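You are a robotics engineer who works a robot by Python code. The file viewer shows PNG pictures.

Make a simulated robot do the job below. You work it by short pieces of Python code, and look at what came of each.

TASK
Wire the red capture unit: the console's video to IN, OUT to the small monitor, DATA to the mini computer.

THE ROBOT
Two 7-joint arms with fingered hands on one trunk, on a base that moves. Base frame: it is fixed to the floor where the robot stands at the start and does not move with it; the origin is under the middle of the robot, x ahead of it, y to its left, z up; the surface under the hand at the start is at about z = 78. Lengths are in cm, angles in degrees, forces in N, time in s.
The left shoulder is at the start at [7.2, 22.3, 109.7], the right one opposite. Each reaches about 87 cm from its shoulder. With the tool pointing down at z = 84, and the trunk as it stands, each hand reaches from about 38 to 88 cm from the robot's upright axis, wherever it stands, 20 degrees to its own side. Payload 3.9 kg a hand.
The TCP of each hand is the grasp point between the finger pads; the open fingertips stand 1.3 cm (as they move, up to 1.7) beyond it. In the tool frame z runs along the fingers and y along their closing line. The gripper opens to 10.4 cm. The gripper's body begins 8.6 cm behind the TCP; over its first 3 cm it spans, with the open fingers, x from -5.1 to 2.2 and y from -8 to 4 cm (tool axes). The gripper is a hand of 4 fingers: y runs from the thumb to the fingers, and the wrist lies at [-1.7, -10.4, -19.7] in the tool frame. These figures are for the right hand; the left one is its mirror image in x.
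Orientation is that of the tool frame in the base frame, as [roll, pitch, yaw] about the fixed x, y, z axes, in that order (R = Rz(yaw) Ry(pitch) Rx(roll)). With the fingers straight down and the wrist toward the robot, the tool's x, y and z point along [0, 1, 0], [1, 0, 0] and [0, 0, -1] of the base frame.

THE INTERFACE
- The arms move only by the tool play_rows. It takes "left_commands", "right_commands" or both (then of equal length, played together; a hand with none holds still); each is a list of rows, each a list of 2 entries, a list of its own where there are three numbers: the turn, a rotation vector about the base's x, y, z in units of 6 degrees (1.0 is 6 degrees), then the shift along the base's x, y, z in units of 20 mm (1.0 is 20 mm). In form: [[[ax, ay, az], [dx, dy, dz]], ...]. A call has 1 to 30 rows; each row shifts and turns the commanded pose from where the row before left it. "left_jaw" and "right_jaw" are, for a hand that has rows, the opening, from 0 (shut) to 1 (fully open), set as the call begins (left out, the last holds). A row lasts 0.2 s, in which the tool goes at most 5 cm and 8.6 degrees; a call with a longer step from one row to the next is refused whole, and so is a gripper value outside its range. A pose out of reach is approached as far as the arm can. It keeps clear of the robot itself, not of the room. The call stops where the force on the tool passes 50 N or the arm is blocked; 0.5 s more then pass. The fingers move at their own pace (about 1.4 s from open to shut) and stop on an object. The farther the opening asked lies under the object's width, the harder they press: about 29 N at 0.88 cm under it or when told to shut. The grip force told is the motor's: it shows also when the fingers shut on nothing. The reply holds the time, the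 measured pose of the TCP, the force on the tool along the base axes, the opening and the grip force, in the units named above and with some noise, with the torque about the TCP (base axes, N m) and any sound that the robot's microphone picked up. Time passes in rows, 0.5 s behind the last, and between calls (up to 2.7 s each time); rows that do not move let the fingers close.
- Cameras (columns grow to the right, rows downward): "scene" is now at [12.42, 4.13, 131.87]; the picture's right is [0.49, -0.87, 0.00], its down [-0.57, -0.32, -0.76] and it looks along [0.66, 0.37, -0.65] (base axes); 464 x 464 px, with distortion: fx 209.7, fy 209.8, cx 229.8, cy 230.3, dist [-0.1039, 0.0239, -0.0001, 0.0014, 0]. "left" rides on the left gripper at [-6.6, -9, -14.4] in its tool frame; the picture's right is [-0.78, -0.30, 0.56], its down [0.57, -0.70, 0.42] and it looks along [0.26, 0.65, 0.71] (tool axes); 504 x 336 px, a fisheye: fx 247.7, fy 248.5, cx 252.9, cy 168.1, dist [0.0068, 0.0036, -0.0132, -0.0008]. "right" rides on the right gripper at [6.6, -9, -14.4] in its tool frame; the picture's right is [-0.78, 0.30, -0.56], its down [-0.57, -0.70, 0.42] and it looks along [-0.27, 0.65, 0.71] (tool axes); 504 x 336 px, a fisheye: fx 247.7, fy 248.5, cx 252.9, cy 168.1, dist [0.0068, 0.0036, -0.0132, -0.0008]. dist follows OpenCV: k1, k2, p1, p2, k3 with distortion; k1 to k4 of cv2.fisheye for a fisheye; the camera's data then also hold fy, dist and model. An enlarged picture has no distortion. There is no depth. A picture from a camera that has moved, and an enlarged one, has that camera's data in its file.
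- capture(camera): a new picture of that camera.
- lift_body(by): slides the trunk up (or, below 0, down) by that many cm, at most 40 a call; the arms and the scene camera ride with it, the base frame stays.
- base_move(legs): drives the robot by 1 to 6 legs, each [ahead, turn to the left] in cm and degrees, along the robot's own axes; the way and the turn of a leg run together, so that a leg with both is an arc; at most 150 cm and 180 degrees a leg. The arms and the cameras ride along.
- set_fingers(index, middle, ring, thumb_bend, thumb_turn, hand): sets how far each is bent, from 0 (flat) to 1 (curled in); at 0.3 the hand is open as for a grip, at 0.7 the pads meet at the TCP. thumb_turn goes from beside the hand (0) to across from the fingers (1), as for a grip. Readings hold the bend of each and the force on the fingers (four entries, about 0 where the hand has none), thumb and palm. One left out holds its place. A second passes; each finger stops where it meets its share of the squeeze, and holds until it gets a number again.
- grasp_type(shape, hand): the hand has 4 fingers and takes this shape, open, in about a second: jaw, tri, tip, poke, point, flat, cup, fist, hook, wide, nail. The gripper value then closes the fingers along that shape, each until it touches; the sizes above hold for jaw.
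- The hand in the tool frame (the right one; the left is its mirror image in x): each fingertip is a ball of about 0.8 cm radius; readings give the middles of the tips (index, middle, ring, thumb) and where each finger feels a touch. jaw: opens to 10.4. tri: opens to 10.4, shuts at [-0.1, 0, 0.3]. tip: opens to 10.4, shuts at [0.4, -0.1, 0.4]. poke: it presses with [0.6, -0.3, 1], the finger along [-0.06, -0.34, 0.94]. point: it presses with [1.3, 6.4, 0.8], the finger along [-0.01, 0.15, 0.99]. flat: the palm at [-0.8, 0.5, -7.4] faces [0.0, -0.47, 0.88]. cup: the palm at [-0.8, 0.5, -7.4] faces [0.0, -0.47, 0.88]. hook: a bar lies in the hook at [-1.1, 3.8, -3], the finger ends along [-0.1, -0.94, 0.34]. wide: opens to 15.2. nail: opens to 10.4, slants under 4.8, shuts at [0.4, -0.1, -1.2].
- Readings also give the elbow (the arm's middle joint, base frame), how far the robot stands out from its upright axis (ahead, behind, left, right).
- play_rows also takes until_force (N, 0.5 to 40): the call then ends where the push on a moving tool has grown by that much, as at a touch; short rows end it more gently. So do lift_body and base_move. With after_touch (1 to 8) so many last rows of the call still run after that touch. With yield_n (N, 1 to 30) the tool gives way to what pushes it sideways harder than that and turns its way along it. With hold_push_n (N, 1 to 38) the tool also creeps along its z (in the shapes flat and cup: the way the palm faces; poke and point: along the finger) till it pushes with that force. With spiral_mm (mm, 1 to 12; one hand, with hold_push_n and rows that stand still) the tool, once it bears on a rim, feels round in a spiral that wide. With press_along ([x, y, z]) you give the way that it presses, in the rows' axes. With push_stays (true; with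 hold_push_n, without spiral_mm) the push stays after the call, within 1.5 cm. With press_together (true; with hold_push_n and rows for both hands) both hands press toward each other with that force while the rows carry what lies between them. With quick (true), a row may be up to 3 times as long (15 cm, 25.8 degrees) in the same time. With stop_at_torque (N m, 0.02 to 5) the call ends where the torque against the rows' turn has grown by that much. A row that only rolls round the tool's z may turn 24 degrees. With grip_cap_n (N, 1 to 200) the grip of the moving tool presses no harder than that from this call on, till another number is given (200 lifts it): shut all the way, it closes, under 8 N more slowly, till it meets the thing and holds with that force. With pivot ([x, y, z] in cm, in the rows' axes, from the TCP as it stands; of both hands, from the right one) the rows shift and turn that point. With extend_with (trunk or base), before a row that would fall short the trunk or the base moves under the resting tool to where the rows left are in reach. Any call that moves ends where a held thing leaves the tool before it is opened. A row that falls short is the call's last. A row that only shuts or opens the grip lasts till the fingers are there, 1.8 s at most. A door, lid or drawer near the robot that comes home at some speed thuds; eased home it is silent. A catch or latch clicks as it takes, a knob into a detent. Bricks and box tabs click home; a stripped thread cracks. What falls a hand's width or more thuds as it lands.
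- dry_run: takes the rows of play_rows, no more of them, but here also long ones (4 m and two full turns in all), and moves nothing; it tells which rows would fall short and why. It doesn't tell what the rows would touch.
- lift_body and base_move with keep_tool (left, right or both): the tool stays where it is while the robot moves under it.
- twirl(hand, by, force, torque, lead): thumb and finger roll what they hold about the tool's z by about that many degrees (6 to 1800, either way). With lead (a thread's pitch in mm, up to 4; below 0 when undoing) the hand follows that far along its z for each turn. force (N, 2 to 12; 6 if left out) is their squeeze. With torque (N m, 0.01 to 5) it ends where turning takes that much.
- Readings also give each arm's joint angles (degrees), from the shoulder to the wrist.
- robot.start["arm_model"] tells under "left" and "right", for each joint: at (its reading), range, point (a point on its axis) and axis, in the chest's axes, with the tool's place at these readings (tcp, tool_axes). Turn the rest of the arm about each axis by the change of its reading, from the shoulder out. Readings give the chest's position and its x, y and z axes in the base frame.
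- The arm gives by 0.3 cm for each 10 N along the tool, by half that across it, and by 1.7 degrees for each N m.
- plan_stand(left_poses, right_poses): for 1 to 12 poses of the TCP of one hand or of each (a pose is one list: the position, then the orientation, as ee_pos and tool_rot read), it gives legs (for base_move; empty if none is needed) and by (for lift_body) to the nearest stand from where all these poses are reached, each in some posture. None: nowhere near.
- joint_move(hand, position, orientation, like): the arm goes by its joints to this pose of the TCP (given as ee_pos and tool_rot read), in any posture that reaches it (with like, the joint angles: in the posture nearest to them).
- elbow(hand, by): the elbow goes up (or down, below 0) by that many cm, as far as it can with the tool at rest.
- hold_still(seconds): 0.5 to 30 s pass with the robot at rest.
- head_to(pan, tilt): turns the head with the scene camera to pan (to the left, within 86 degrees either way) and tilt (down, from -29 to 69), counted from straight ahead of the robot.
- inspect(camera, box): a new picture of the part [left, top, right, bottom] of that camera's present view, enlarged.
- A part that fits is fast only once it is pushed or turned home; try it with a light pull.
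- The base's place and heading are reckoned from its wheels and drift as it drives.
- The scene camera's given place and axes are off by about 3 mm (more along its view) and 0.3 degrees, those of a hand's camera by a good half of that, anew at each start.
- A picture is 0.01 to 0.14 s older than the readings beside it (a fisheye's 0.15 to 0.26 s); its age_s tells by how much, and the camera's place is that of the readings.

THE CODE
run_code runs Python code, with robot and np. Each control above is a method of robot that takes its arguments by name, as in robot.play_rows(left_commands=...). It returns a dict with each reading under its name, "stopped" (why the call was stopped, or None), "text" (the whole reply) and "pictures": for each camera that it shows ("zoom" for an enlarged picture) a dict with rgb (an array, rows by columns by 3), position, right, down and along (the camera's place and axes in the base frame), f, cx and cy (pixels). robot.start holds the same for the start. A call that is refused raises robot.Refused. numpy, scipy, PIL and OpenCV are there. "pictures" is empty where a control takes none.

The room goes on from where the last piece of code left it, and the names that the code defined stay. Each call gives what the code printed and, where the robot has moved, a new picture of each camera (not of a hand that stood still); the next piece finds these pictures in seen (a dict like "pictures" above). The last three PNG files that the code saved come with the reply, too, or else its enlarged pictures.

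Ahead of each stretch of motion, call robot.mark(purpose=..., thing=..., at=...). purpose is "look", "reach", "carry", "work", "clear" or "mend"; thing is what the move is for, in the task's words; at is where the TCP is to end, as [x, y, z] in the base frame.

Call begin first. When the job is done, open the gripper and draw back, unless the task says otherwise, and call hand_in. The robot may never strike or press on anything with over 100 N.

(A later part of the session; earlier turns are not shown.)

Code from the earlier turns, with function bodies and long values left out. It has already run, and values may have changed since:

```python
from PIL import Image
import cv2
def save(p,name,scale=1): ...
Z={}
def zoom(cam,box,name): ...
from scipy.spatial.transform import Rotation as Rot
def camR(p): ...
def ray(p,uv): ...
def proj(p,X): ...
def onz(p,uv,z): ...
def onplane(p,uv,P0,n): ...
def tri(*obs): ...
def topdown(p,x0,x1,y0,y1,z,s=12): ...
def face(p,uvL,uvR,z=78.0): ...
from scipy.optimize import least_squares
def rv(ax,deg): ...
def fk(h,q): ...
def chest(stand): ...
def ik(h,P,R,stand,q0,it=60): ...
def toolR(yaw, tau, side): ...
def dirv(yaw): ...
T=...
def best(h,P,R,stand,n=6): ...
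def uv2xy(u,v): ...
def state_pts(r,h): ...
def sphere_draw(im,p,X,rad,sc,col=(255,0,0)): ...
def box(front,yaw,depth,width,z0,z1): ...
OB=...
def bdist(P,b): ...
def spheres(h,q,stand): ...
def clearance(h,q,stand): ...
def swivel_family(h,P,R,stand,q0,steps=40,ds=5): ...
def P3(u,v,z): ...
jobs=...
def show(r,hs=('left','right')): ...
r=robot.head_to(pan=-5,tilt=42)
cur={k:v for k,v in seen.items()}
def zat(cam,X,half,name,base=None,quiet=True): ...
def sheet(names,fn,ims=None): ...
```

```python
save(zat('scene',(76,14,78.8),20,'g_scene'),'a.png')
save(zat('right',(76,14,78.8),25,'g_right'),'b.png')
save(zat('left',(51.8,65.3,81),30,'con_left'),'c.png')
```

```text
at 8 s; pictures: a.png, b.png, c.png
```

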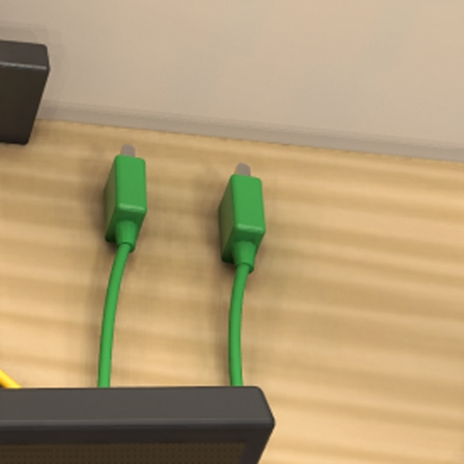

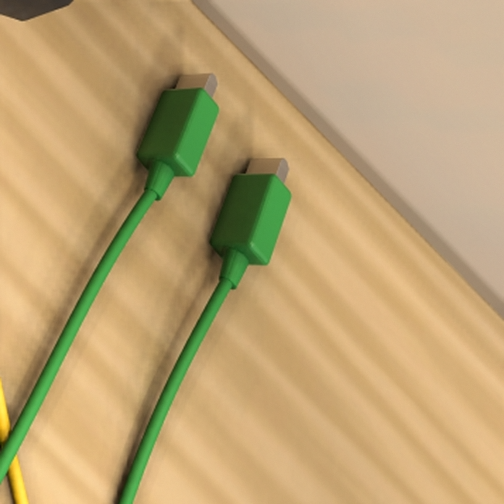

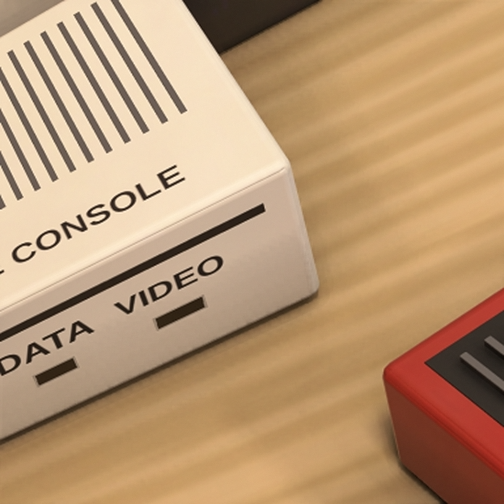

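```python
from scipy.spatial import ConvexHull
from scipy import ndimage as ndi
import itertools
def cmask(rgb,col):
    a=ndi.gaussian_filter(np.array(rgb,float),(0.7,0.7,0)); R,G,B=a[...,0],a[...,1],a[...,2]; s=R+G+B+30
    if col=='green': return (G-R)/s-0.06
    if col=='blue': return (B-R)/s-0.05
    if col=='yellow': return np.minimum((G-B)/s-0.235,(R-B)/s-0.3)
def sdf(rgb,col):
    m=cmask(rgb,col); mu=cv2.resize(m,None,fx=2,fy=2,interpolation=cv2.INTER_LINEAR)>0
    mu=ndi.binary_fill_holes(mu) if col!='yellow' else ndi.binary_closing(mu,iterations=2)
    d=np.where(mu,-(ndi.distance_transform_edt(mu)-0.5),ndi.distance_transform_edt(~mu)-0.5)/2
    return ndi.gaussian_filter(d,1.0)
def samp(d,uv): return ndi.map_coordinates(d,[uv[:,1]*2+0.5,uv[:,0]*2+0.5],order=1,mode='nearest')
_sp=np.array([v for v in itertools.product([-1,-0.4,0,0.4,1],repeat=3) if max(np.abs(v))==1],float); _sp/=np.linalg.norm(_sp,axis=1)[:,None]
DIM={'video':dict(L=3.0,W=2.0,T=1.1,r=0.15,bl=1.0,b0=0.42,b1=0.3,sl=0.9,sw=1.39,st=0.45)}
DIM['data']=dict(DIM['video'],W=1.7,T=1.15,sw=1.2)
def plug_parts(d):
    # plug frame: origin at the body's middle, x to the tip, y along its width, z along its thickness
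    c=np.array(list(itertools.product([-1,1],repeat=3)))*(np.array([d['L'],d['W'],d['T']])/2-d['r'])
    body=(c[:,None]+d['r']*_sp[None]).reshape(-1,3)
    t=np.linspace(0,2*np.pi,20,endpoint=False)
    ring=lambda x,r:np.stack([np.full(20,x),r*np.cos(t),r*np.sin(t)],1)
    boot=np.vstack([ring(-d['L']/2,d['b0']),ring(-d['L']/2-d['bl'],d['b1'])])
    sh=np.array([[x,y*(d['sw']/2-k),z*(d['st']/2-k)] for x,k in ((d['L']/2,0),(d['L']/2+d['sl']-0.15,0),(d['L']/2+d['sl'],0.1)) for y in(-1,1) for z in (-1,1)])
    return body,boot,sh
def poseR(x): return Rot.from_euler('xyz',x[3:6],degrees=True).as_matrix()   # roll, pitch, yaw
def contour(p,P,step=3):
    uv=proj(p,P); hv=ConvexHull(uv).vertices; out=[]
    for i,j in zip(hv,np.roll(hv,-1)):
        n=max(1,int(np.linalg.norm(uv[i]-uv[j])/step)); out+= [(i,j,k/n) for k in range(n)]
    o=np.array(out); return o[:,0].astype(int),o[:,1].astype(int),o[:,2],uv[hv]
def inpoly(poly,pts,m=0):
    c=poly.astype(np.float32); return np.array([cv2.pointPolygonTest(c,(float(a),float(b)),True)>-m for a,b in pts])
def fitplug(views,col,x0,d,free=(0,1,2,3,4,5),dfree=(),iters=6,prior=None,excl=None,gate=8):
    x=np.array(x0,float); d=dict(d); D=[sdf(p['rgb'],col) for p in views]; free=list(free)
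    for it in range(iters):
        parts=[q@poseR(x).T+x[:3] for q in plug_parts(d)]; sel=[]
        for k,p in enumerate(views):
            C=[contour(p,q) for q in parts]
            cab=proj(p,np.array([[-d['L']/2-d['bl'],0,0]])@poseR(x).T+x[:3]); sc=p['f']/np.linalg.norm(x[:3]-p['position'])
            for a in (0,1):
                i,j,t,_=C[a]; P=parts[a][i]*(1-t)[:,None]+parts[a][j]*t[:,None]; uv=proj(p,P)
                ok=~inpoly(C[1-a][3],uv,2)&(np.linalg.norm(uv-cab,axis=1)>0.36*sc)
                if poseR(x)[:,0]@(p['position']-x[:3])>0: ok&=~inpoly(C[2][3],uv,2)
                ok&=(uv>2).all(1)&(uv<p['rgb'].shape[0]-3).all(1)
                if excl is not None: ok&=~excl(k,uv)
                if it>=iters//2: ok&=np.abs(samp(D[k],uv))<gate/2
                sel.append((k,a,i[ok],j[ok],t[ok]))
        def res(v):
            xx=x.copy(); xx[free]=v[:len(free)]; dd=dict(d); dd.update(zip(dfree,v[len(free):]))
            pp=[q@poseR(xx).T+xx[:3] for q in plug_parts(dd)[:2]]; o=[]
            for k,a,i,j,t in sel:
                if len(i)>1: o.append(samp(D[k],proj(views[k],pp[a][i]*(1-t)[:,None]+pp[a][j]*t[:,None])))
            if prior is not None: o.append(prior(xx))
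            return np.concatenate(o)
        v0=np.r_[x[free],[d[k] for k in dfree]]; xs=np.r_[[0.05 if f<3 else 2 for f in free],[0.05]*len(dfree)]
        s=least_squares(lambda w:res(v0+w*xs),np.zeros(len(v0)),loss='soft_l1',f_scale=1.0 if it>=iters//2 else 4,jac='3-point',diff_step=None,max_nfev=30)
        v=v0+s.x*xs; x[free]=v[:len(free)]; d.update(zip(dfree,v[len(free):]))
    return x,d,(round(float(np.sqrt(np.mean(s.fun**2))),2),len(s.fun))
def overlay(p,x,d,im=None):
    im=np.array(p['rgb']).astype(np.uint8).copy() if im is None else im
    for q,c in zip(plug_parts(d),[(255,0,0),(255,0,255),(0,255,255)]):
        h=contour(p,q@poseR(x).T+x[:3])[3]; cv2.polylines(im,[np.round(h*8).astype(np.int32)],True,c,1,cv2.LINE_AA,3)
    return im
b,e=tri((Z['g_scene'],(243,266)),(Z['g_right'],(228,282))); tp,e2=tri((Z['g_scene'],(243,167)),(Z['g_right'],(288,160))); print(b,e,tp,e2)
b1_,e=tri((Z['g_scene'],(124,247)),(Z['g_right'],(153,194))); print(b1_,e)
# dimensions from the start pictures
for c0,nm in (((75.9,16.05,78.75),'g1'),((76.6,12.1,78.75),'g2')):
    x,d,e=fitplug([Z['z9'],Z['z10']],'green',[*c0,90,0,12],DIM['video'],free=(0,1,2,5),dfree=('L','W','T','bl','b0','b1','r')); print(nm,x,{k:round(float(v),2) for k,v in d.items()},e)
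sheet(None,'a.png',[overlay(Z['z9'],x,d),overlay(Z['z10'],x,d)])
x,d,e=fitplug([Z['z5'],Z['z7']],'blue',[49.6,3.75,78.8,90,0,167],DIM['video'],free=(0,1,2,5),dfree=('L','W','T','bl','b0','b1','r')); print('b2',x,{k:round(float(v),2) for k,v in d.items()},e)
sheet(None,'b.png',[overlay(Z['z5'],x,d),overlay(Z['z7'],x,d)])
x,d,e=fitplug([Z['z8'],Z['z11']],'yellow',[68.85,28.55,78.6,90,0,59],DIM['data'],free=(0,1,2,5),dfree=('L','W','T','bl','b0','b1','r')); print('y1',x,{k:round(float(v),2) for k,v in d.items()},e)
sheet(None,'c.png',[overlay(Z['z8'],x,d),overlay(Z['z11'],x,d)])
print('IN',tri((Z['cap_scene'],(95.5,240.5)),(Z['cap_left'],(94,330))),'OUT',tri((Z['cap_scene'],(322,224.5)),(Z['cap_left'],(253,240))))
print('grille FL',tri((Z['cap_scene'],(51,141)),(Z['cap_left'],(32,292)),(Z['cap_right'],(229,68))),'FR',tri((Z['cap_scene'],(360,122)),(Z['cap_left'],(242,165)),(Z['cap_right'],(460,182))))
```

```text
[74.41 13.25 78.88] [0.05, 0.05] [79.13 14.01 79.3 ] [0.15, 0.15]
[73.57 17.16 78.87] [0.07, 0.07]
g1 [75.95 16.07 78.82 90.    0.   10.96] {'L': 2.74, 'W': 1.99, 'T': 1.0, 'r': 0.15, 'bl': 0.98, 'b0': 0.38, 'b1': 0.31, 'sl': 0.9, 'sw': 1.39, 'st': 0.45} (0.87, 256)
g2 [76.76 12.09 78.75 90.    0.   10.61] {'L': 2.81, 'W': 2.03, 'T': 1.06, 'r': 0.23, 'bl': 0.96, 'b0': 0.4, 'b1': 0.31, 'sl': 0.9, 'sw': 1.39, 'st': 0.45} (0.51, 243)
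b2 [ 49.54   3.79  79.93  90.     0.   166.58] {'L': 2.93, 'W': 0.78, 'T': 0.3, 'r': 0.35, 'bl': 124.47, 'b0': -0.01, 'b1': -0.22, 'sl': 0.9, 'sw': 1.39, 'st': 0.45} (1.19, 235)
y1 [68.94 28.57 78.49 90.    0.   58.45] {'L': 2.68, 'W': 1.56, 'T': 0.91, 'r': 0.07, 'bl': 1.01, 'b0': 0.42, 'b1': 0.3, 'sl': 0.9, 'sw': 1.2, 'st': 0.45} (0.92, 260)
IN (array([36.15, 53.08, 80.63]), [0.16, 0.16]) OUT (array([41.06, 44.78, 80.6 ]), [0.13, 0.13])
grille FL (array([38.19, 56.15, 83.41]), [0.14, 0.23, 0.16]) FR (array([44.94, 44.83, 83.2 ]), [0.1, 0.15, 0.1])
at 8 s; pictures: a.png, b.png, c.png
```

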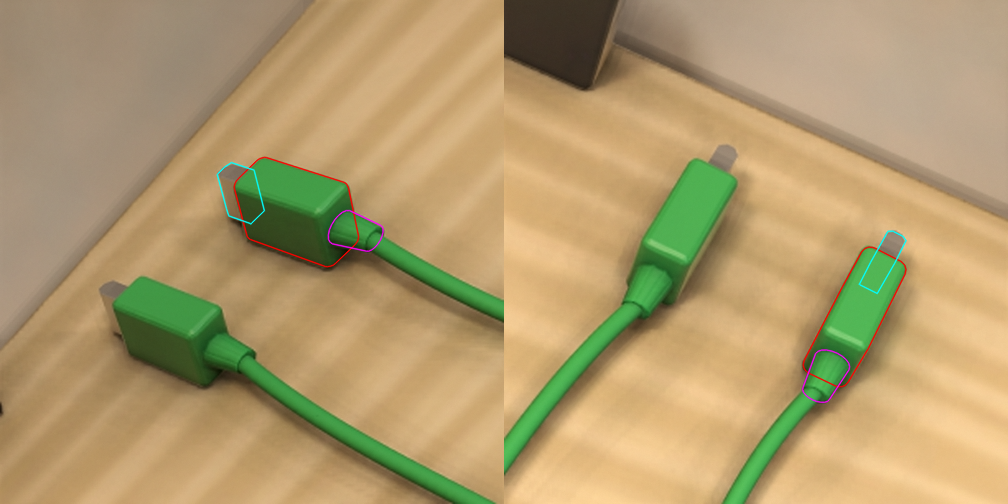

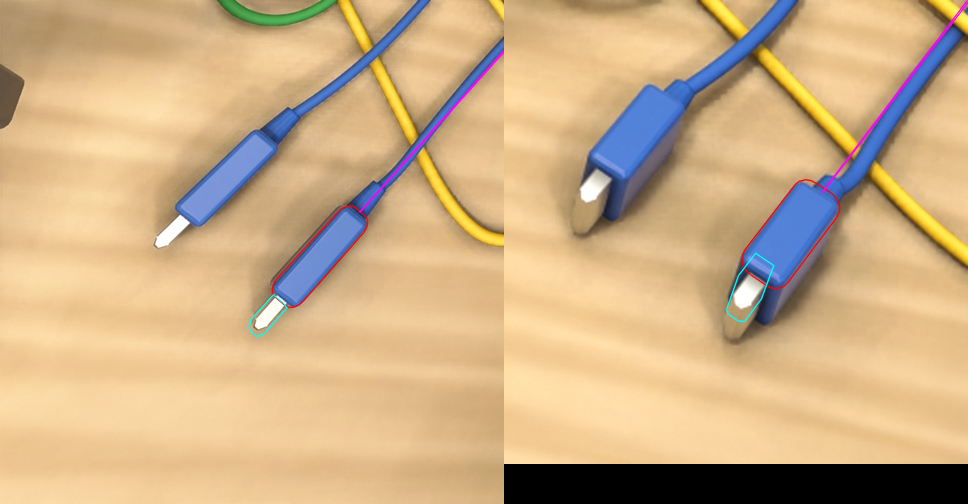

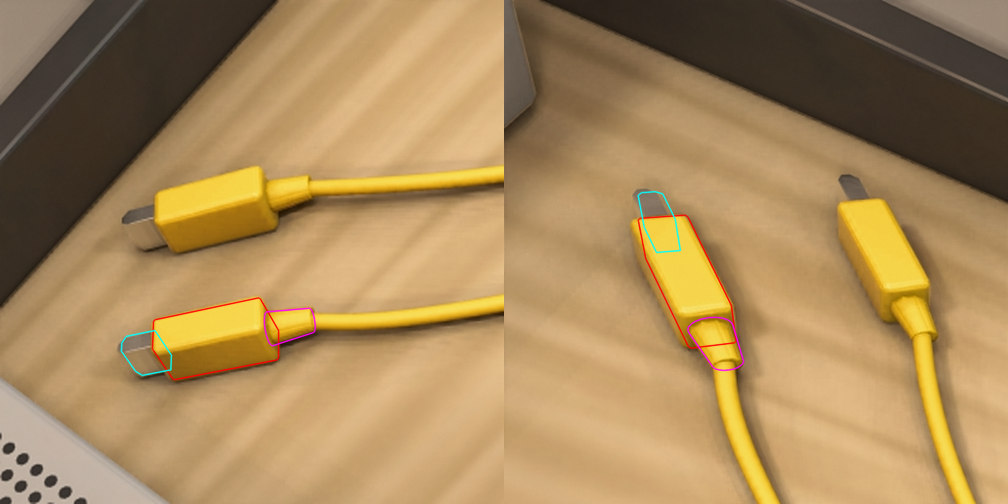

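```python
DIM['video'].update(L=2.8,W=2.0,T=1.02,r=0.18,bl=1.0,b0=0.4,b1=0.3,sl=0.9); DIM['data'].update(L=2.8,W=1.62,T=1.0,r=0.18,bl=1.0,b0=0.4,b1=0.3,sl=0.9)
Rfix=rv([0,0,1],1.5)
def newxy(P): P=np.array(P,float); return Rfix@(P-np.array([37.2,52.5,0]))+np.array([36.15,53.08,0])
OB={k:(newxy(c),Rfix@R,h) for k,(c,R,h) in OB.items()}
last=r
def pose(h,rr=None):
    rr=rr or last; return np.array(rr[h+'_ee_pos'],float),Rot.from_euler('xyz',rr[h+'_tool_rot'],degrees=True).as_matrix()
def standof(rr=None):
    rr=rr or last; c=rr['chest position']; A=rr['chest axes']; return (c[0],c[1],np.degrees(np.arctan2(A[0][1],A[0][0])),c[2])
from scipy.interpolate import CubicSpline,PchipInterpolator
def path(P0,R0,wps,v=3.5,w=7.0,n=None,ease=True):
    # wps: list of (P,R or None); smooth path through them, as poses per row
    Ps=[np.array(P0,float)]+[np.array(p,float) for p,_ in wps]; Rs=[R0]+[R for _,R in wps]
    s=np.r_[0,np.cumsum([max(np.linalg.norm(Ps[i+1]-Ps[i]),1e-3) for i in range(len(Ps)-1)])]
    known=[i for i,R in enumerate(Rs) if R is not None]
    if known[-1]!=len(Rs)-1: Rs[-1]=Rs[known[-1]]; known.append(len(Rs)-1)
    from scipy.spatial.transform import Slerp
    sl=Slerp(s[known],Rot.from_matrix([Rs[i] for i in known])); sp=PchipInterpolator(s,np.array(Ps))
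    ss=np.linspace(0,s[-1],400); PP=sp(ss); RR=sl(ss)
    dt=np.maximum(np.linalg.norm(np.diff(PP,axis=0),axis=1)/v,np.degrees((RR[1:]*RR[:-1].inv()).magnitude())/w); t=np.r_[0,np.cumsum(dt+1e-9)]
    N=n or max(1,int(np.ceil(t[-1]))+(2 if ease else 0))
    wts=np.ones(N)
    if ease and N>=4: wts[0]=wts[-1]=0.35; wts[1]=wts[-2]=0.75
    tt=np.cumsum(wts)/wts.sum()*t[-1]; sk=np.clip(np.interp(tt,t,ss),0,s[-1])
    return [(P,R) for P,R in zip(sp(sk),sl(sk).as_matrix())]
def torows(P0,R0,ps):
    rows=[]
    for P,R in ps:
        rows.append([(np.degrees(Rot.from_matrix(R@R0.T).as_rotvec())/6).tolist(),((P-P0)/2).tolist()]); P0,R0=P,R
    return rows
def simulate(h,ps,q0=None,st=None,every=3,skip=('table',)):
    st=st or standof(); q=np.array(q0 if q0 is not None else last[h+'_joint angles'],float)
    for k,(P,R) in enumerate(ps):
        q,e,m,pts=ik(h,P,R,st,q,16)
        if k%every==0 or k==len(ps)-1: print(k,np.round(P,1),np.round(q).astype(int),'err %.1f m %d'%(e,m),[c for c in clearance(h,q,st) if c[1] not in skip][:2])
    return q
xg2,_,e=fitplug([Z['g_scene'],Z['g_right']],'green',[76.7,13.7,78.85,90,0,11],DIM['video'],free=(0,1,2,5)); print(xg2,e)
TAU=40
Rg=toolR(xg2[5],TAU,-1); a=dirv(xg2[5]); l=np.cross([0,0,1],a)
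P0,R0=pose('right')
Ph=xg2[:3]-0.5*a-0.95*l; Ph[2]=84.5
ps=path(P0,R0,[((62,20,105),None),(Ph+np.array([-2,-1,6]),Rg),(Ph,Rg)])
simulate('right',ps)
print(robot.dry_run(right_commands=torows(P0,R0,ps))['text'])
```

```text
[76.81 13.64 78.82 90.    0.   11.24] (1.01, 166)
0 [ 49.4  43.5 109.6] [  93   49  -65   91 -111   84 -119] err 0.0 m 31 [(16.8, 'screen', 'thumb'), (19.6, 'wall', 'curl')]
3 [ 52.6  35.1 109.1] [  93   68  -71  105 -106   72 -133] err 0.0 m 38 [(14.0, 'screen', 'thumb'), (18.8, 'wall', 'curl')]
6 [ 57.1  26.5 107.4] [  89   88  -75  113 -102   55 -157] err 0.0 m 14 [(12.2, 'screen', 'thumb'), (17.1, 'wall', 'curl')]
9 [ 62.9  19.1 104.5] [  81  100  -80  110  -87   36 -171] err 9.3 m 1 [(10.7, 'screen', 'thumb'), (14.3, 'wall', 'curl')]
12 [69.  14.1 98.7] [  23   82  -19   92  -83   44 -171] err 24.8 m 1 [(9.4, 'wall', 'curl'), (13.2, 'screen', 'thumb')]
15 [74.3 11.6 90.9] [  27   56   -5   64  -89   59 -171] err 39.7 m 1 [(3.2, 'wall', 'palm'), (16.2, 'bar', 'curl')]
18 [76.5 12.6 84.5] [  35   48   -5   44  -90   57 -171] err 45.5 m 1 [(-1.0, 'wall', 'palm'), (11.7, 'bar', 'curl')]
right hand would fall short: row 9, 10, 11, 12, 13, 14, 15, 16 (row 9: joint 7 at its end (1 is at the shoulder); short by 2.0 cm and 4.0 degrees; another posture of the arm reaches the last pose; with extend_with the robot looks for a place from which the rows are in reach)
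right fingertips at the last pose, as now bent (base frame): [[74.6, 18.3, 83.5], [76.3, 18.7, 84.9], [77.9, 19.1, 86.8], [77.7, 6.8, 84.4]]
at 8 s; pictures: scene
```

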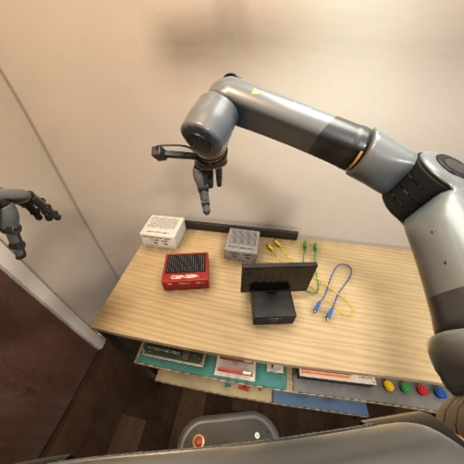

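```python
st=standof(); qa=np.array(last['right_joint angles'])
def jpath(h,qa,qb,st,n=21):
    c,Rc=chest(st); out=[]
    for t in np.linspace(0,1,n):
        q=qa*(1-t)+qb*t; out.append((Rc@fk(h,q)[0]+c,clearance(h,q,st)[0]))
    P=np.array([o[0] for o in out]); d=P[-1]-P[0]; d/=np.linalg.norm(d); dev=np.linalg.norm((P-P[0])-np.outer((P-P[0])@d,d),axis=1).max()
    return P,dev,min(o[1] for o in out)
for Pi in [(68,10,100),(64,10,104),(71,11,95)]:
    fam=swivel_family('right',Pi,Rg,st,[28,66,-34,79,100,-36,-90],steps=24)
    for q,m,pts in fam[::6]:
        P,dev,c=jpath('right',qa,q,st); print(Pi,np.round(q),round(m),'dev %.1f zmin %.1f zmax %.1f'%(dev,P[:,2].min(),P[:,2].max()),c,np.round(P[10]))
```

```text
(68, 10, 100) [  90.  111. -101.  121.  113.  -21.  -70.] 23 dev 24.8 zmin 100.0 zmax 131.9 (7.8, 'wall', 'curl') [ 47.  43. 131.]
(68, 10, 100) [ 69. 111. -79. 121. 114. -21. -70.] 23 dev 25.3 zmin 100.0 zmax 132.7 (7.8, 'wall', 'curl') [ 49.  42. 132.]
(68, 10, 100) [ 48. 110. -58. 120. 116. -21. -70.] 24 dev 26.3 zmin 100.0 zmax 133.5 (7.5, 'wall', 'curl') [ 51.  40. 133.]
(68, 10, 100) [ 27. 110. -36. 119. 116. -22. -70.] 25 dev 27.8 zmin 100.0 zmax 134.1 (7.2, 'wall', 'curl') [ 54.  37. 134.]
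(68, 10, 100) [  3. 109. -11. 118. 115. -23. -69.] 26 dev 29.3 zmin 100.0 zmax 134.3 (6.9, 'wall', 'curl') [ 57.  33. 134.]
(68, 10, 100) [ -8.  99.   3. 118. 102. -30. -63.] 26 dev 29.6 zmin 100.0 zmax 134.5 (6.9, 'wall', 'curl') [ 58.  33. 135.]
(68, 10, 100) [ -4.  79.   8. 118.  88. -47. -60.] 26 dev 31.1 zmin 100.0 zmax 137.1 (6.0, 'wall', 'curl') [ 57.  35. 137.]
(68, 10, 100) [  2.  60.  12. 119.  76. -64. -63.] 25 dev 34.0 zmin 100.0 zmax 141.2 (5.1, 'wall', 'curl') [ 56.  37. 141.]
(64, 10, 104) [ 131.  123. -135.  130.   98.  -32.  -59.] 12 dev 28.7 zmin 104.0 zmax 135.9 (10.8, 'wall', 'curl') [ 47.  42. 133.]
(64, 10, 104) [ 110.  120. -115.  130.  103.  -29.  -60.] 14 dev 26.5 zmin 104.0 zmax 134.5 (11.3, 'wall', 'curl') [ 45.  42. 132.]
(64, 10, 104) [ 89. 119. -94. 131. 108. -26. -62.] 13 dev 26.0 zmin 104.0 zmax 134.4 (11.6, 'wall', 'curl') [ 45.  42. 133.]
(64, 10, 104) [ 69. 119. -73. 130. 113. -24. -64.] 14 dev 26.6 zmin 104.0 zmax 135.1 (11.5, 'wall', 'curl') [ 47.  40. 134.]
(64, 10, 104) [ 45. 120. -50. 129. 121. -21. -68.] 15 dev 28.3 zmin 104.0 zmax 136.4 (11.0, 'wall', 'curl') [ 50.  37. 136.]
(64, 10, 104) [ 26. 124. -31. 127. 132. -19. -75.] 17 dev 30.3 zmin 104.0 zmax 137.6 (10.1, 'wall', 'curl') [ 53.  34. 137.]
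(64, 10, 104) [ 12. 129. -18. 123. 150. -17. -88.] 14 dev 32.8 zmin 104.0 zmax 139.1 (8.7, 'wall', 'curl') [ 58.  29. 139.]
(71, 11, 95) [  89.  101. -106.  112.  121.  -15.  -79.] 32 dev 23.5 zmin 95.0 zmax 129.3 (4.6, 'wall', 'thumb') [ 48.  45. 129.]
(71, 11, 95) [ 69. 102. -85. 113. 115. -17. -74.] 31 dev 23.4 zmin 95.0 zmax 129.7 (5.0, 'wall', 'thumb') [ 49.  44. 129.]
(71, 11, 95) [ 50. 101. -64. 113. 110. -19. -71.] 31 dev 24.4 zmin 95.0 zmax 130.2 (5.0, 'wall', 'curl') [ 51.  42. 130.]
(71, 11, 95) [ 30.  98. -42. 112. 105. -23. -68.] 32 dev 25.6 zmin 95.0 zmax 130.8 (4.8, 'wall', 'curl') [ 54.  40. 131.]
(71, 11, 95) [ 11.  89. -18. 111.  95. -31. -65.] 33 dev 27.4 zmin 95.0 zmax 132.2 (4.1, 'wall', 'curl') [ 56.  38. 132.]
(71, 11, 95) [  5.  73.  -4. 111.  83. -46. -65.] 33 dev 29.9 zmin 95.0 zmax 135.1 (3.1, 'wall', 'curl') [ 57.  39. 135.]
(71, 11, 95) [  7.  54.   6. 110.  71. -62. -69.] 34 dev 33.2 zmin 95.0 zmax 139.5 (2.1, 'wall', 'curl') [ 56.  39. 140.]
(71, 11, 95) [ 12.  35.  15. 110.  59. -78. -77.] 34 dev 37.2 zmin 95.0 zmax 144.8 (1.5, 'wall', 'curl') [ 55.  39. 145.]
at 8 s; pictures: none, as the robot has not moved
```

```python
res=[]
for Pi in [(60,0,108),(66,5,108),(66,5,114),(70,8,104),(58,10,114),(62,-5,114)]:
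  for yaw,tau in [(11,40),(11,55),(-15,45),(35,45)]:
    for q0 in ([28,66,-34,79,100,-36,-90],[70,80,-90,90,60,-25,-40]):
        q,e,m,pts=ik('right',Pi,toolR(yaw,tau,-1),st,q0,30)
        if e>0.3: continue
        P,dev,c=jpath('right',qa,q,st,11); res.append((round(dev,1),Pi,yaw,tau,np.round(q).astype(int).tolist(),round(m),round(P[:,2].min(),1),round(P[:,2].max(),1),c))
for o in sorted(res)[:14]: print(o)
print('same branch')
for Pi in [(66,8,106),(70,10,100)]:
    q,e,m,pts=ik('right',Pi,Rg,st,[27,80,-35,90,-57,40,58],40); P,dev,c=jpath('right',qa,q,st,11); print(np.round(q),e,m,dev,c); print(np.round(P))
for z in (112,118,124):
    s2=st[:3]+(z,)
    for q,m,pts in swivel_family('right',newxy(T['IN'][0]),toolR(30.5,40,-1),s2,[28,24,-41,101,-145,53,130],steps=20)[::5]: print(z,np.round(q),round(m),[c for c in clearance('right',q,s2) if c[1]=='screen'])
```

```text
(np.float64(11.7), (66, 5, 108), -15, 45, [29, 134, -47, 134, 40, -12, 26], 10, np.float64(108.0), np.float64(120.6), (12.8, 'screen', 'curl'))
(np.float64(14.4), (70, 8, 104), -15, 45, [60, 112, -76, 127, 41, -26, 11], 17, np.float64(104.0), np.float64(122.4), (10.6, 'wall', 'curl'))
(np.float64(15.1), (70, 8, 104), -15, 45, [4, 117, -21, 124, 39, -21, 20], 20, np.float64(104.0), np.float64(121.9), (10.8, 'wall', 'curl'))
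(np.float64(16.9), (66, 5, 108), -15, 45, [64, 126, -75, 137, 53, -25, 3], 7, np.float64(108.0), np.float64(126.3), (14.4, 'screen', 'curl'))
(np.float64(22.2), (66, 5, 114), -15, 45, [36, 137, -39, 134, 80, -19, -6], 10, np.float64(109.8), np.float64(133.6), (14.3, 'wall', 'curl'))
(np.float64(23.9), (70, 8, 104), 11, 55, [64, 117, -76, 125, 112, -9, -77], 19, np.float64(104.0), np.float64(132.3), (9.9, 'wall', 'thumb'))
(np.float64(25.6), (66, 5, 114), -15, 45, [77, 126, -73, 136, 74, -35, -12], 8, np.float64(109.8), np.float64(136.5), (13.5, 'wall', 'curl'))
(np.float64(26.3), (70, 8, 104), 11, 55, [43, 118, -54, 123, 123, -8, -84], 21, np.float64(104.0), np.float64(134.0), (9.1, 'wall', 'curl'))
(np.float64(27.9), (66, 5, 108), 11, 55, [84, 129, -89, 132, 121, -17, -84], 12, np.float64(108.0), np.float64(137.1), (11.9, 'wall', 'curl'))
(np.float64(28.6), (66, 5, 108), 11, 55, [74, 129, -79, 131, 128, -16, -89], 13, np.float64(108.0), np.float64(137.6), (11.5, 'wall', 'curl'))
(np.float64(29.7), (62, -5, 114), -15, 45, [85, 146, -81, 140, 98, -34, -41], 1, np.float64(109.8), np.float64(140.8), (15.8, 'wall', 'curl'))
(np.float64(29.7), (70, 8, 104), 11, 40, [79, 112, -83, 115, 124, -29, -77], 29, np.float64(104.0), np.float64(136.7), (4.8, 'wall', 'curl'))
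(np.float64(31.3), (70, 8, 104), 11, 40, [14, 112, -17, 112, 130, -29, -79], 32, np.float64(104.0), np.float64(137.7), (4.4, 'wall', 'curl'))
(np.float64(31.4), (60, 0, 108), 11, 55, [89, 146, -92, 139, 134, -25, -100], 1, np.float64(108.0), np.float64(139.9), (14.6, 'wall', 'curl'))
same branch
[ 29. 122. -49. 111. -12.  26.  58.] 1.0944501132738344e-14 25.302244967182148 3.0471466145534434 (9.5, 'screen', 'palm')
[[ 49.  45. 110.]
 [ 50.  43. 108.]
 [ 51.  41. 108.]
 [ 53.  38. 108.]
 [ 55.  35. 108.]
 [ 58.  31. 108.]
 [ 61.  27. 108.]
 [ 63.  22. 107.]
 [ 65.  17. 107.]
 [ 66.  12. 106.]
 [ 66.   8. 106.]]
[ 14.  98. -27.  96. -45.  32.  77.] 3.7160624053473256e-14 48.22592315942252 5.667742773264124 (9.8, 'screen', 'palm')
[[ 49.  45. 110.]
 [ 50.  44. 108.]
 [ 52.  43. 107.]
 [ 55.  41. 107.]
 [ 59.  37. 106.]
 [ 62.  33. 105.]
 [ 65.  28. 104.]
 [ 68.  23. 103.]
 [ 69.  18. 101.]
 [ 70.  14. 100.]
 [ 70.  10. 100.]]
112 [  60.   29.  -69.  100. -146.   46.  168.] 4 [(-0.4, 'screen', 'fore')]
112 [  46.   25.  -57.  100. -149.   51.  153.] 15 [(0.2, 'screen', 'fore')]
112 [  31.   15.  -44.  100. -154.   57.  135.] 10 [(1.2, 'screen', 'fore')]
112 [  19.    3.  -34.  101. -160.   61.  120.] 4 [(2.3, 'screen', 'fore')]
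118 [  55.   26.  -72.   94. -153.   41.  168.] 4 [(0.4, 'screen', 'fore')]
118 [  41.   22.  -59.   94. -153.   44.  151.] 11 [(0.5, 'screen', 'fore')]
118 [  29.   15.  -48.   94. -156.   48.  135.] 8 [(1.4, 'screen', 'fore')]
118 [  15.    3.  -35.   94. -160.   52.  116.] 4 [(2.4, 'screen', 'fore')]
124 [  50.   23.  -74.   86. -158.   35.  168.] 4 [(1.4, 'screen', 'fore')]
124 [  38.   20.  -61.   86. -157.   36.  150.] 7 [(0.9, 'screen', 'fore')]
124 [  26.   13.  -50.   85. -157.   39.  132.] 7 [(1.7, 'screen', 'fore')]
124 [  13.    3.  -37.   85. -159.   42.  111.] 5 [(2.6, 'screen', 'fore')]
124 [   4.   -8.  -27.   85. -162.   44.   94.] 2 [(3.1, 'screen', 'fore')]
at 8 s; pictures: none, as the robot has not moved
```

```python
Pi=np.array([70,7.5,103.]); Ri=toolR(-15,43,-1)
q,e,m,pts=ik('right',Pi,Ri,st,[30,115,-48,125,40,-23,15],30); P,dev,c=jpath('right',qa,q,st,21); print(np.round(q),e,m,dev,c,P[:,2].max())
assert dev<19 and c[0]>6
def eul(R): return Rot.from_matrix(R).as_euler('xyz',degrees=True).tolist()
robot.mark(purpose='reach',thing='green video cable plug',at=[76.5,12.5,79])
last=robot.grasp_type(shape='tip',hand='right')
last=robot.joint_move(hand='right',position=Pi.tolist(),orientation=eul(Ri),like=q.tolist()); show(last,('right',)); print(last['right_bend'])
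```

```text
[ 30. 113. -46. 125.  45. -24.  11.] 8.461984259449598e-15 18.68786012702165 15.601642627039123 (10.3, 'wall', 'curl') 122.93417960392821
t 12.8 stopped None base [-0.66, 13.72, 30.5] chest [-0.93, 13.71, 117.02]
  right pos [70.1, 7.46, 102.76] rot [179.9, 42.9, 165.0] F [-0.6, 0.4, -0.2] T [0.02, 0.04, 0.02] w 9.81 g 0.2
    q [32.1, 113.1, -48.2, 125.5, 44.8, -23.9, 11.2] tips [[1.18, 5.8, 0.3], [-1.1, -0.41, -4.65], [-2.96, -0.7, -5.36], [0.0, -5.99, 0.13]] ff [0.0, 0.0, 0.0, 0.1, 0.0, 0.1]
[0.32, 0.93, 0.95, 0.3, 0.98]
at 13 s; pictures: scene, right
```

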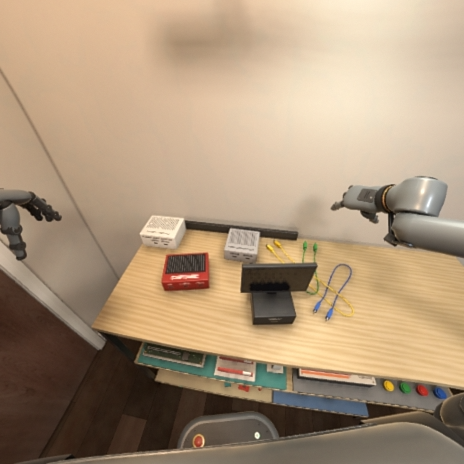

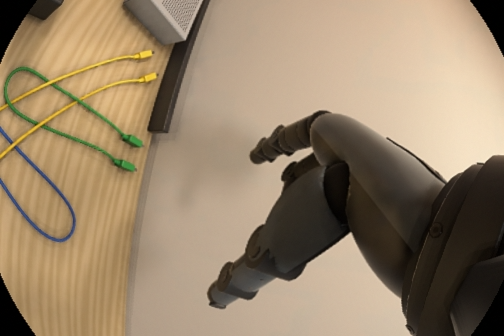

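```python
cur.update(seen)
zat('right',xg2[:3],42,'g_r2')
x,_,e=fitplug([Z['g_scene'],Z['g_right'],Z['g_r2']],'green',xg2,DIM['video'],free=(0,1,2,5)); print(x,e)
P0,R0=pose('right')
Ph[2]=83.5
ps=path(P0,R0,[(Ph+np.array([-1.5,-1,6]),Rg),(Ph,Rg)],v=3,w=6)
simulate('right',ps)
rows=torows(P0,R0,ps); d=robot.dry_run(right_commands=rows)['text']; print(d)
if 'short' not in d.split('\n')[0] or 'no row' in d:
    last=robot.play_rows(right_commands=rows,right_jaw=0.33); show(last,('right',))
```

```text
[76.61 13.77 79.02 90.    0.   11.69] (1.53, 239)
0 [ 70.4   7.8 102. ] [ 31 111 -48 124  45 -23   9] err 0.0 m 20 [(11.3, 'wall', 'curl'), (14.4, 'screen', 'cam')]
3 [73.  10.  95.8] [ 36  99 -54 114  66 -17 -25] err 0.0 m 29 [(8.5, 'wall', 'curl'), (12.8, 'screen', 'fore')]
6 [75.2 11.8 88.7] [ 39  86 -54  98 108 -22 -78] err 0.0 m 46 [(6.2, 'wall', 'curl'), (11.4, 'bar', 'curl')]
9 [76.5 12.6 83.5] [ 36  77 -52  90 106 -22 -83] err 0.0 m 54 [(4.8, 'wall', 'curl'), (6.8, 'bar', 'curl')]
every row is in reach
right fingertips at the last pose, as now bent (base frame): [[74.6, 18.2, 82.7], [74.4, 11.9, 88.0], [75.4, 11.7, 89.8], [77.6, 6.8, 83.7]]
t 15.2 stopped None base [-0.66, 13.72, 30.5] chest [-0.94, 13.7, 117.05]
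  right pos [76.34, 12.62, 83.66] rot [-179.9, 40.2, -168.7] F [-0.1, 0.0, 0.0] T [0.0, 0.01, 0.04] w 3.34 g 0.0
    q [35.4, 77.5, -51.7, 90.3, 104.5, -22.1, -81.9] tips [[0.9, 2.36, 0.4], [-1.0, -0.33, -4.63], [-2.96, -0.7, -5.36], [0.02, -2.68, 0.33]] ff [0.1, 0.0, 0.0, 0.1, 0.0, 0.1]
  > right joints allow a turn about the tool's z of: [10.0, -220.0]
at 15 s; pictures: scene, right, 038_zoom.png
```

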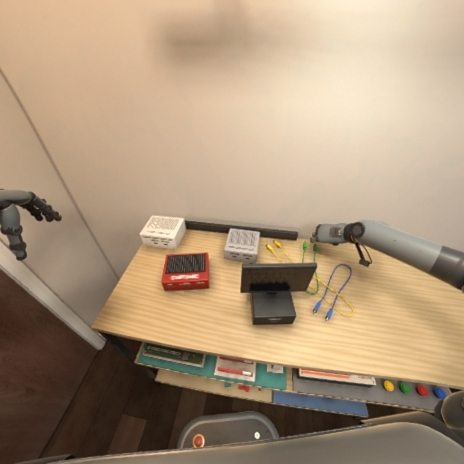

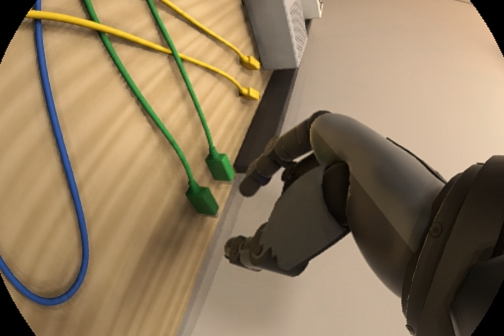

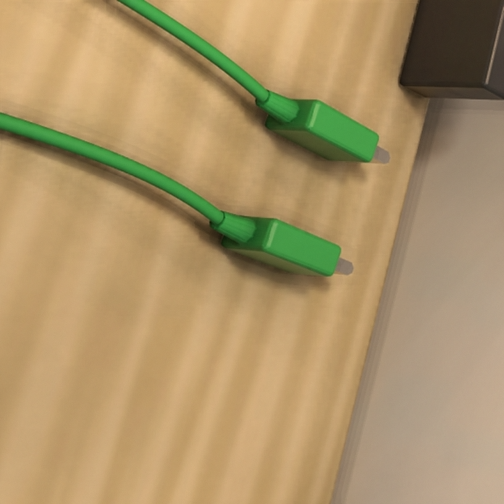

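```python
cur.update(seen)
def tips(h,rr=None):
    rr=rr or last; P,R=pose(h,rr); f=np.array(rr[h+'_fingertips']); return P+f[0]@R.T,P+f[3]@R.T
ti,tt=tips('right'); print(ti,tt)
p=zat('right',(ti+tt)/2,55,'tips'); im=np.array(p['rgb']).copy()
for X in (ti,tt): sphere_draw(im,p,X,0.8,1)
p2=zat('right',(76.3,15,78.9),45,'g_r3')
x,_,e=fitplug([Z['g_r3']],'green',x,DIM['video'],free=(0,1,2,5)); print('single',x,e)
x2,_,e=fitplug([Z['g_r3'],Z['g_r2']],'green',x,DIM['video'],free=(0,1,2,5)); print('two',x2,e)
sheet(None,'a.png',[im,overlay(p2,x2,DIM['video'])])
p=zat('scene',(75,12,84),32,'hs'); im=np.array(p['rgb']).copy()
for X in (ti,tt): sphere_draw(im,p,X,0.8,1)
sheet(None,'b.png',[im])
```

```text
[75.46 14.85 82.77] [77.06 10.03 83.4 ]
single [76.6  13.84 78.91 90.    0.   11.21] (0.61, 171)
two [76.57 13.81 78.93 90.    0.   11.47] (0.89, 250)
at 15 s; pictures: a.png, b.png
```

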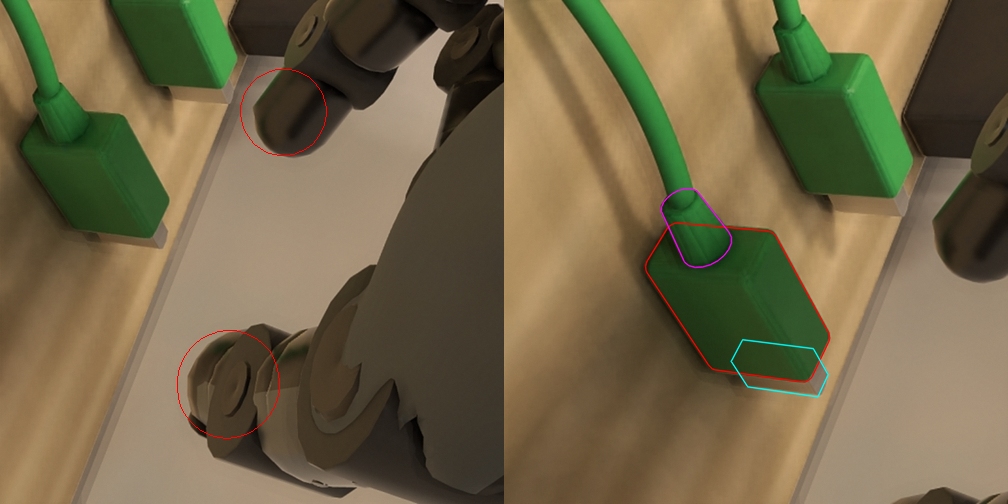

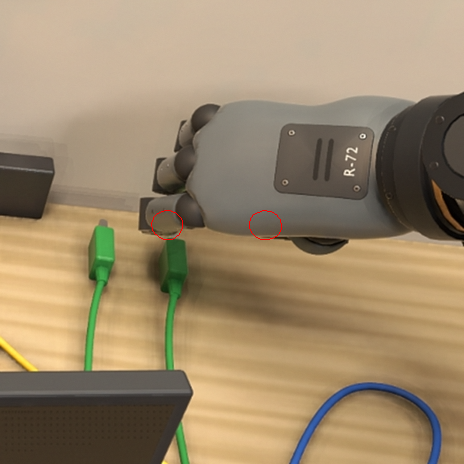

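```python
TZ=77.8; TAU=35
def gripR(h,yaw,tau,side,pitch=0,roll=0):
    sg=1 if h=='right' else -1
    R=toolR(yaw,tau,side)@rv([1,0,0],-1.0)@rv([0,0,1],12.5*sg)
    a=dirv(yaw); l=np.cross([0,0,1],a)
    return rv(l,pitch)@rv(a,roll)@R
PC={'right':np.array([0.43,-0.12,0.37]),'left':np.array([-0.43,-0.12,0.37])}
def tcp_for(h,C,R): return np.array(C)-R@PC[h]
def play(h,ps,jaw=None,start=None,**kw):
    global last
    P0,R0=start if start is not None else pose(h)
    rows=torows(P0,R0,ps); args={h+'_commands':rows}
    if jaw is not None: args[h+'_jaw']=jaw
    last=robot.play_rows(**args,**kw); show(last,(h,)); return last
X=np.array([76.6,13.83,78.8]); yaw=11.3; a=dirv(yaw); l=np.cross([0,0,1],a); Rg=gripR('right',yaw,TAU,-1)
print('check tips',[(Rg@(np.array(v)-PC['right']))@np.array([a,l,[0,0,1]]).T for v in ([0.9,2.36,0.4],[0.02,-2.68,0.33],[0.83,1.7,0.4],[0.02,-1.95,0.33])])
def Cg(lat,z,fw=-0.45): c=X+fw*a+lat*l; c[2]=z; return tcp_for('right',c,Rg)
P0,R0=pose('right')
ps=path(P0,R0,[(Cg(-0.85,81.3),Rg),(Cg(-0.85,TZ+1.7),Rg)],v=1.2,w=4)
ps+=path(*ps[-1],[(Cg(-1.25,TZ+1.72),Rg),(Cg(-2.85,TZ+2.45),Rg)],v=0.4,ease=False)
simulate('right',ps,skip=())
robot.mark(purpose='work',thing='green video cable plug (tip it flat)',at=ps[-1][0].round(1).tolist())
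play('right',ps,until_force=8);
```

```text
check tips [array([0.06, 2.52, 0.06]), array([-0.12, -2.59, -0.09]), array([0.  , 1.86, 0.  ]), array([-0.  , -1.88,  0.01])]
0 [76.4 12.7 83.5] [ 34  77 -51  90 104 -22 -81] err 0.0 m 53 [(4.8, 'wall', 'curl'), (6.8, 'bar', 'curl')]
3 [76.5 12.9 82.1] [ 32  74 -49  88 103 -20 -73] err 0.0 m 55 [(4.2, 'wall', 'curl'), (5.4, 'table', 'thumb')]
6 [76.5 13.  80.1] [ 29  71 -46  85 102 -20 -73] err 0.0 m 58 [(3.3, 'table', 'thumb'), (4.1, 'wall', 'curl')]
9 [76.7 11.9 80.2] [ 27  70 -41  85 102 -22 -76] err 0.0 m 59 [(3.5, 'table', 'thumb'), (4.2, 'wall', 'curl')]
12 [76.9 11.  80.8] [ 24  70 -37  85 102 -25 -77] err 0.0 m 59 [(4.1, 'table', 'thumb'), (4.3, 'wall', 'curl')]
t 18.5 stopped None base [-0.66, 13.72, 30.5] chest [-0.94, 13.69, 117.05]
  right pos [76.86, 10.96, 80.86] rot [170.4, 33.8, 176.2] F [-0.4, 1.0, -0.3] T [0.0, 0.07, -0.01] w 3.35 g 0.1
    q [30.3, 73.8, -46.5, 84.8, 110.8, -20.8, -80.2] tips [[0.9, 2.36, 0.4], [-1.0, -0.33, -4.63], [-2.96, -0.7, -5.36], [0.02, -2.68, 0.33]] ff [0.0, 0.0, 0.0, 0.0, 0.0, 0.0]
  > right joints allow a turn about the tool's z of: [10.0, -230.0]
at 18 s; pictures: scene, right
```

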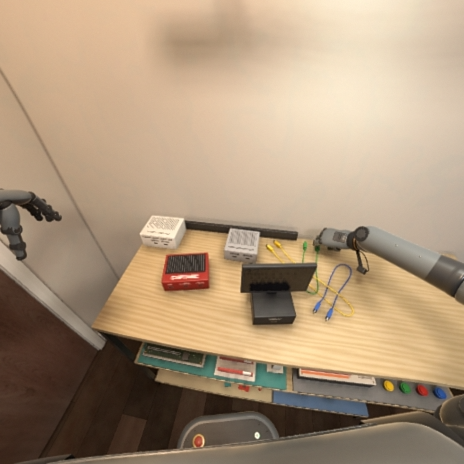

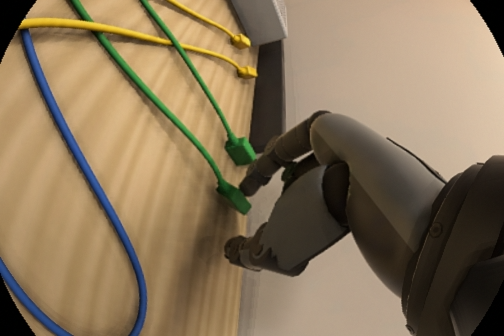

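```python
cur.update(seen)
p=zat('right',(76.7,12.5,78.5),42,'g_r4')
x,_,e=fitplug([p],'green',[76.85,12.35,78.4,0,0,11],DIM['video'],prior=lambda x:np.array([(x[2]-78.4)*30])); print(x,e)
sheet(None,'a.png',[np.array(p['rgb']),overlay(p,x,DIM['video'])])
```

```text
[ 76.3   13.43  78.39 -29.22 -23.12 -51.02] (2.54, 26)
at 18 s; pictures: a.png
```

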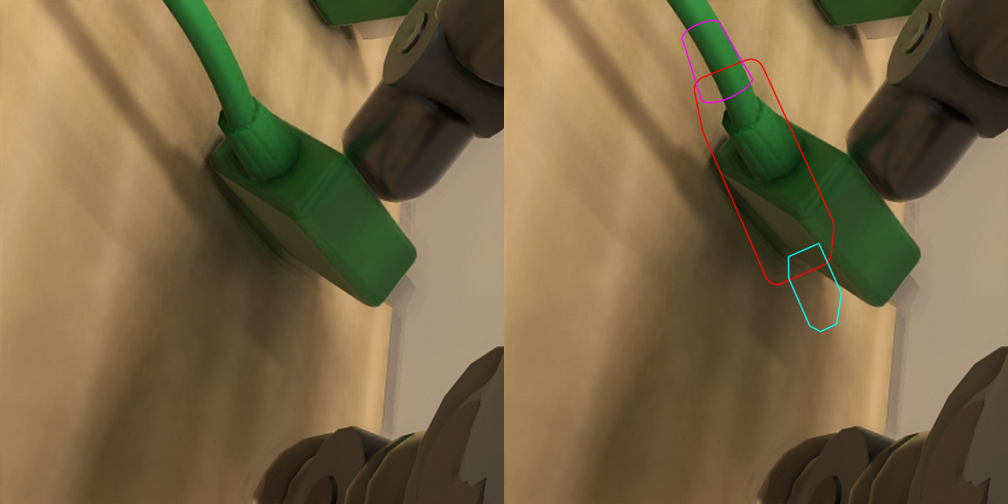

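```python
def multifit(views,col,inits,d,**kw):
    out=[]
    for x0 in inits:
        try:
            x,_,e=fitplug(views,col,x0,d,**kw); out.append((e[0]+60/e[1],x,e))
        except Exception as ex: pass
    out.sort(key=lambda o:o[0]); return out[0][1],out[0][2]
x,e=multifit([p],'green',[[76.8,y,78.9,r,0,11] for r in (120,135,150) for y in (12.6,13.0)],DIM['video']); print(x,e)
sheet(None,'a.png',[overlay(p,x,DIM['video'])])
print(tips('right'))
save(cur['right'],'b.png',2)
```

```text
[ 76.69  13.01  79.22 121.07   1.48  11.46] (1.0, 120)
(array([76.27, 13.4 , 80.36]), array([77.1 ,  8.35, 80.21]))
at 18 s; pictures: a.png, b.png
```

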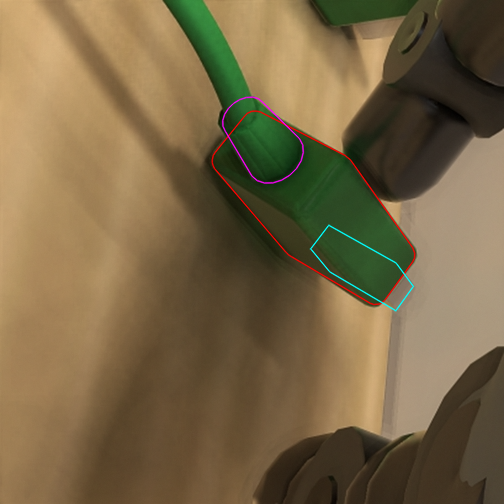

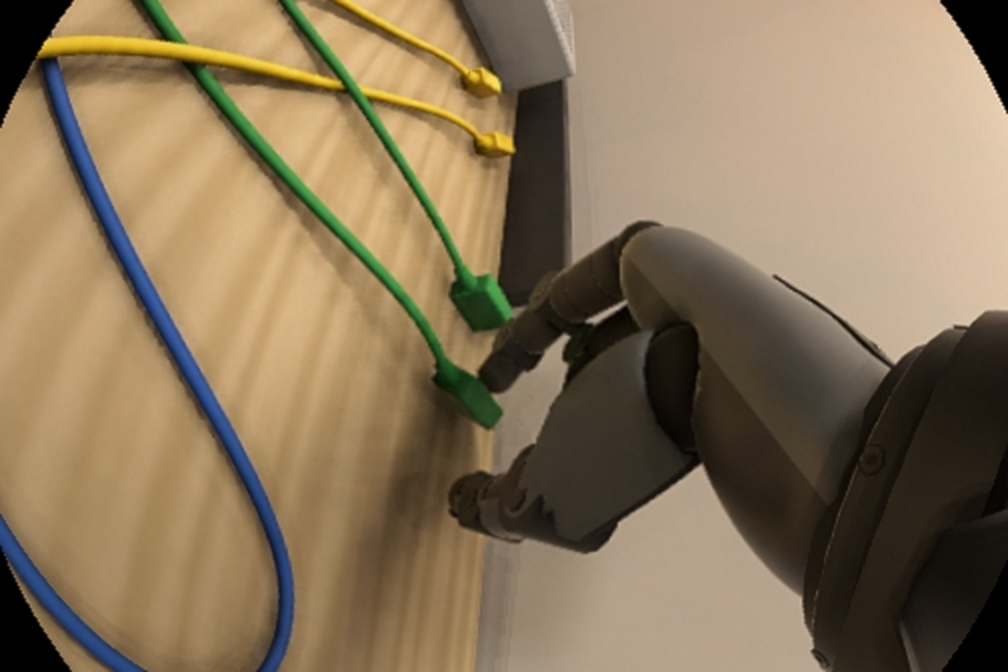

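```python
def idx(rel,z): return Cg(-(0.5+rel)-2.52,TZ+z-0.06)
P0,R0=pose('right')
ps=path(P0,R0,[(idx(0.3,2.2),Rg),(idx(1.1,1.95),Rg),(idx(1.3,1.82),Rg)],v=0.45,ease=False)
play('right',ps,until_force=5)
cur.update(last['pictures']) 
print(list(last['pictures']))
p=zat('right',(76.7,12.5,78.5),42,'g_r5'); save(p,'a.png')
```

```text
t 20.0 stopped stopped in row 4 (right hand): the force on the tool changed by as much as was asked; the commanded pose now lies on the row's line, as far along as the tool got base [-0.66, 13.72, 30.5] chest [-1.0, 13.73, 116.92]
  right pos [77.22, 10.1, 80.56] rot [170.2, 33.7, 176.0] F [0.5, 0.2, 1.6] T [0.1, 0.01, 0.0] w 3.29 g 0.0
    q [28.5, 72.9, -43.4, 82.9, 113.1, -22.7, -84.1] tips [[0.9, 2.36, 0.4], [-1.0, -0.33, -4.63], [-2.96, -0.7, -5.36], [0.02, -2.68, 0.33]] ff [2.4, 0.0, 0.0, 0.1, 0.1, 0.0]
  > right joints allow a turn about the tool's z of: [10.0, -230.0]
  > stopped in row 4 (right hand): the force on the tool changed by as much as was asked; the commanded pose now lies on the row's line, as far along as the tool got
[]
at 20 s; pictures: scene, right, a.png
```

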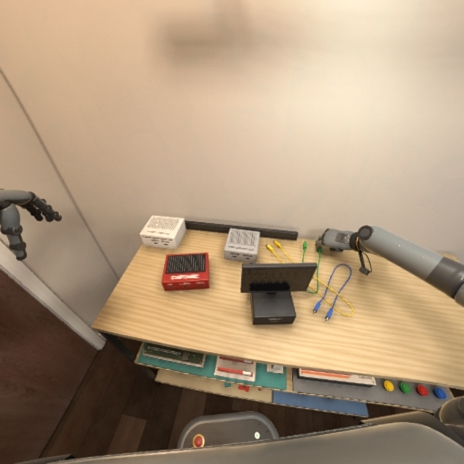

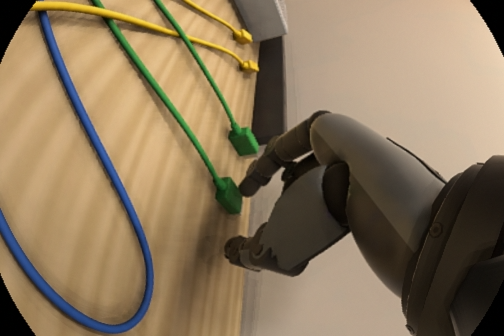

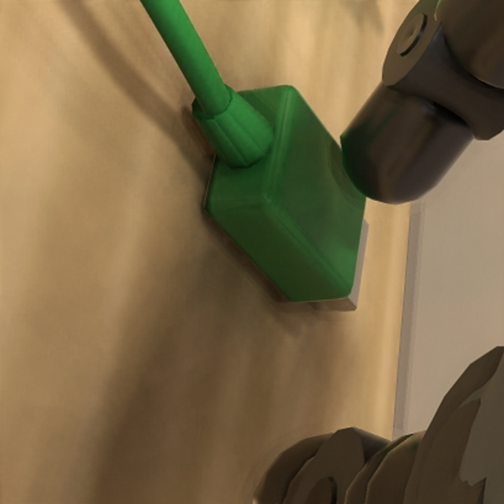

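```python
cur.update(seen)
x,e=multifit([p],'green',[[76.9,y,z,r,0,11] for r in (160,180) for y in (12.0,12.4) for z in (78.5,78.8)],DIM['video']); print(x,e)
im=overlay(p,x,DIM['video']); ti,tt=tips('right'); print(ti,tt)
sphere_draw(im,p,ti,0.75,1)
p1=zat('right',(75.8,17.8,78.9),42,'g_r6')
x1,e=multifit([p1],'green',[[75.8,17.8,78.9,90,0,11]],DIM['video']); print('g1',x1,e)
sheet(None,'a.png',[im,overlay(p1,x1,DIM['video'])])
print(p['position'],p['right'],p['down'],p['along'])
```

```text
[ 77.06  12.36  78.45 180.33  -0.87  10.74] (0.85, 175)
[76.64 12.54 80.07] [77.46  7.49 79.9 ]
g1 [75.76 17.84 79.   89.   -0.22 12.12] (0.75, 179)
[63.96 -0.22 87.39] [0.32 0.17 0.93] [ 0.73 -0.67 -0.13] [ 0.6   0.72 -0.35]
at 20 s; pictures: a.png
```

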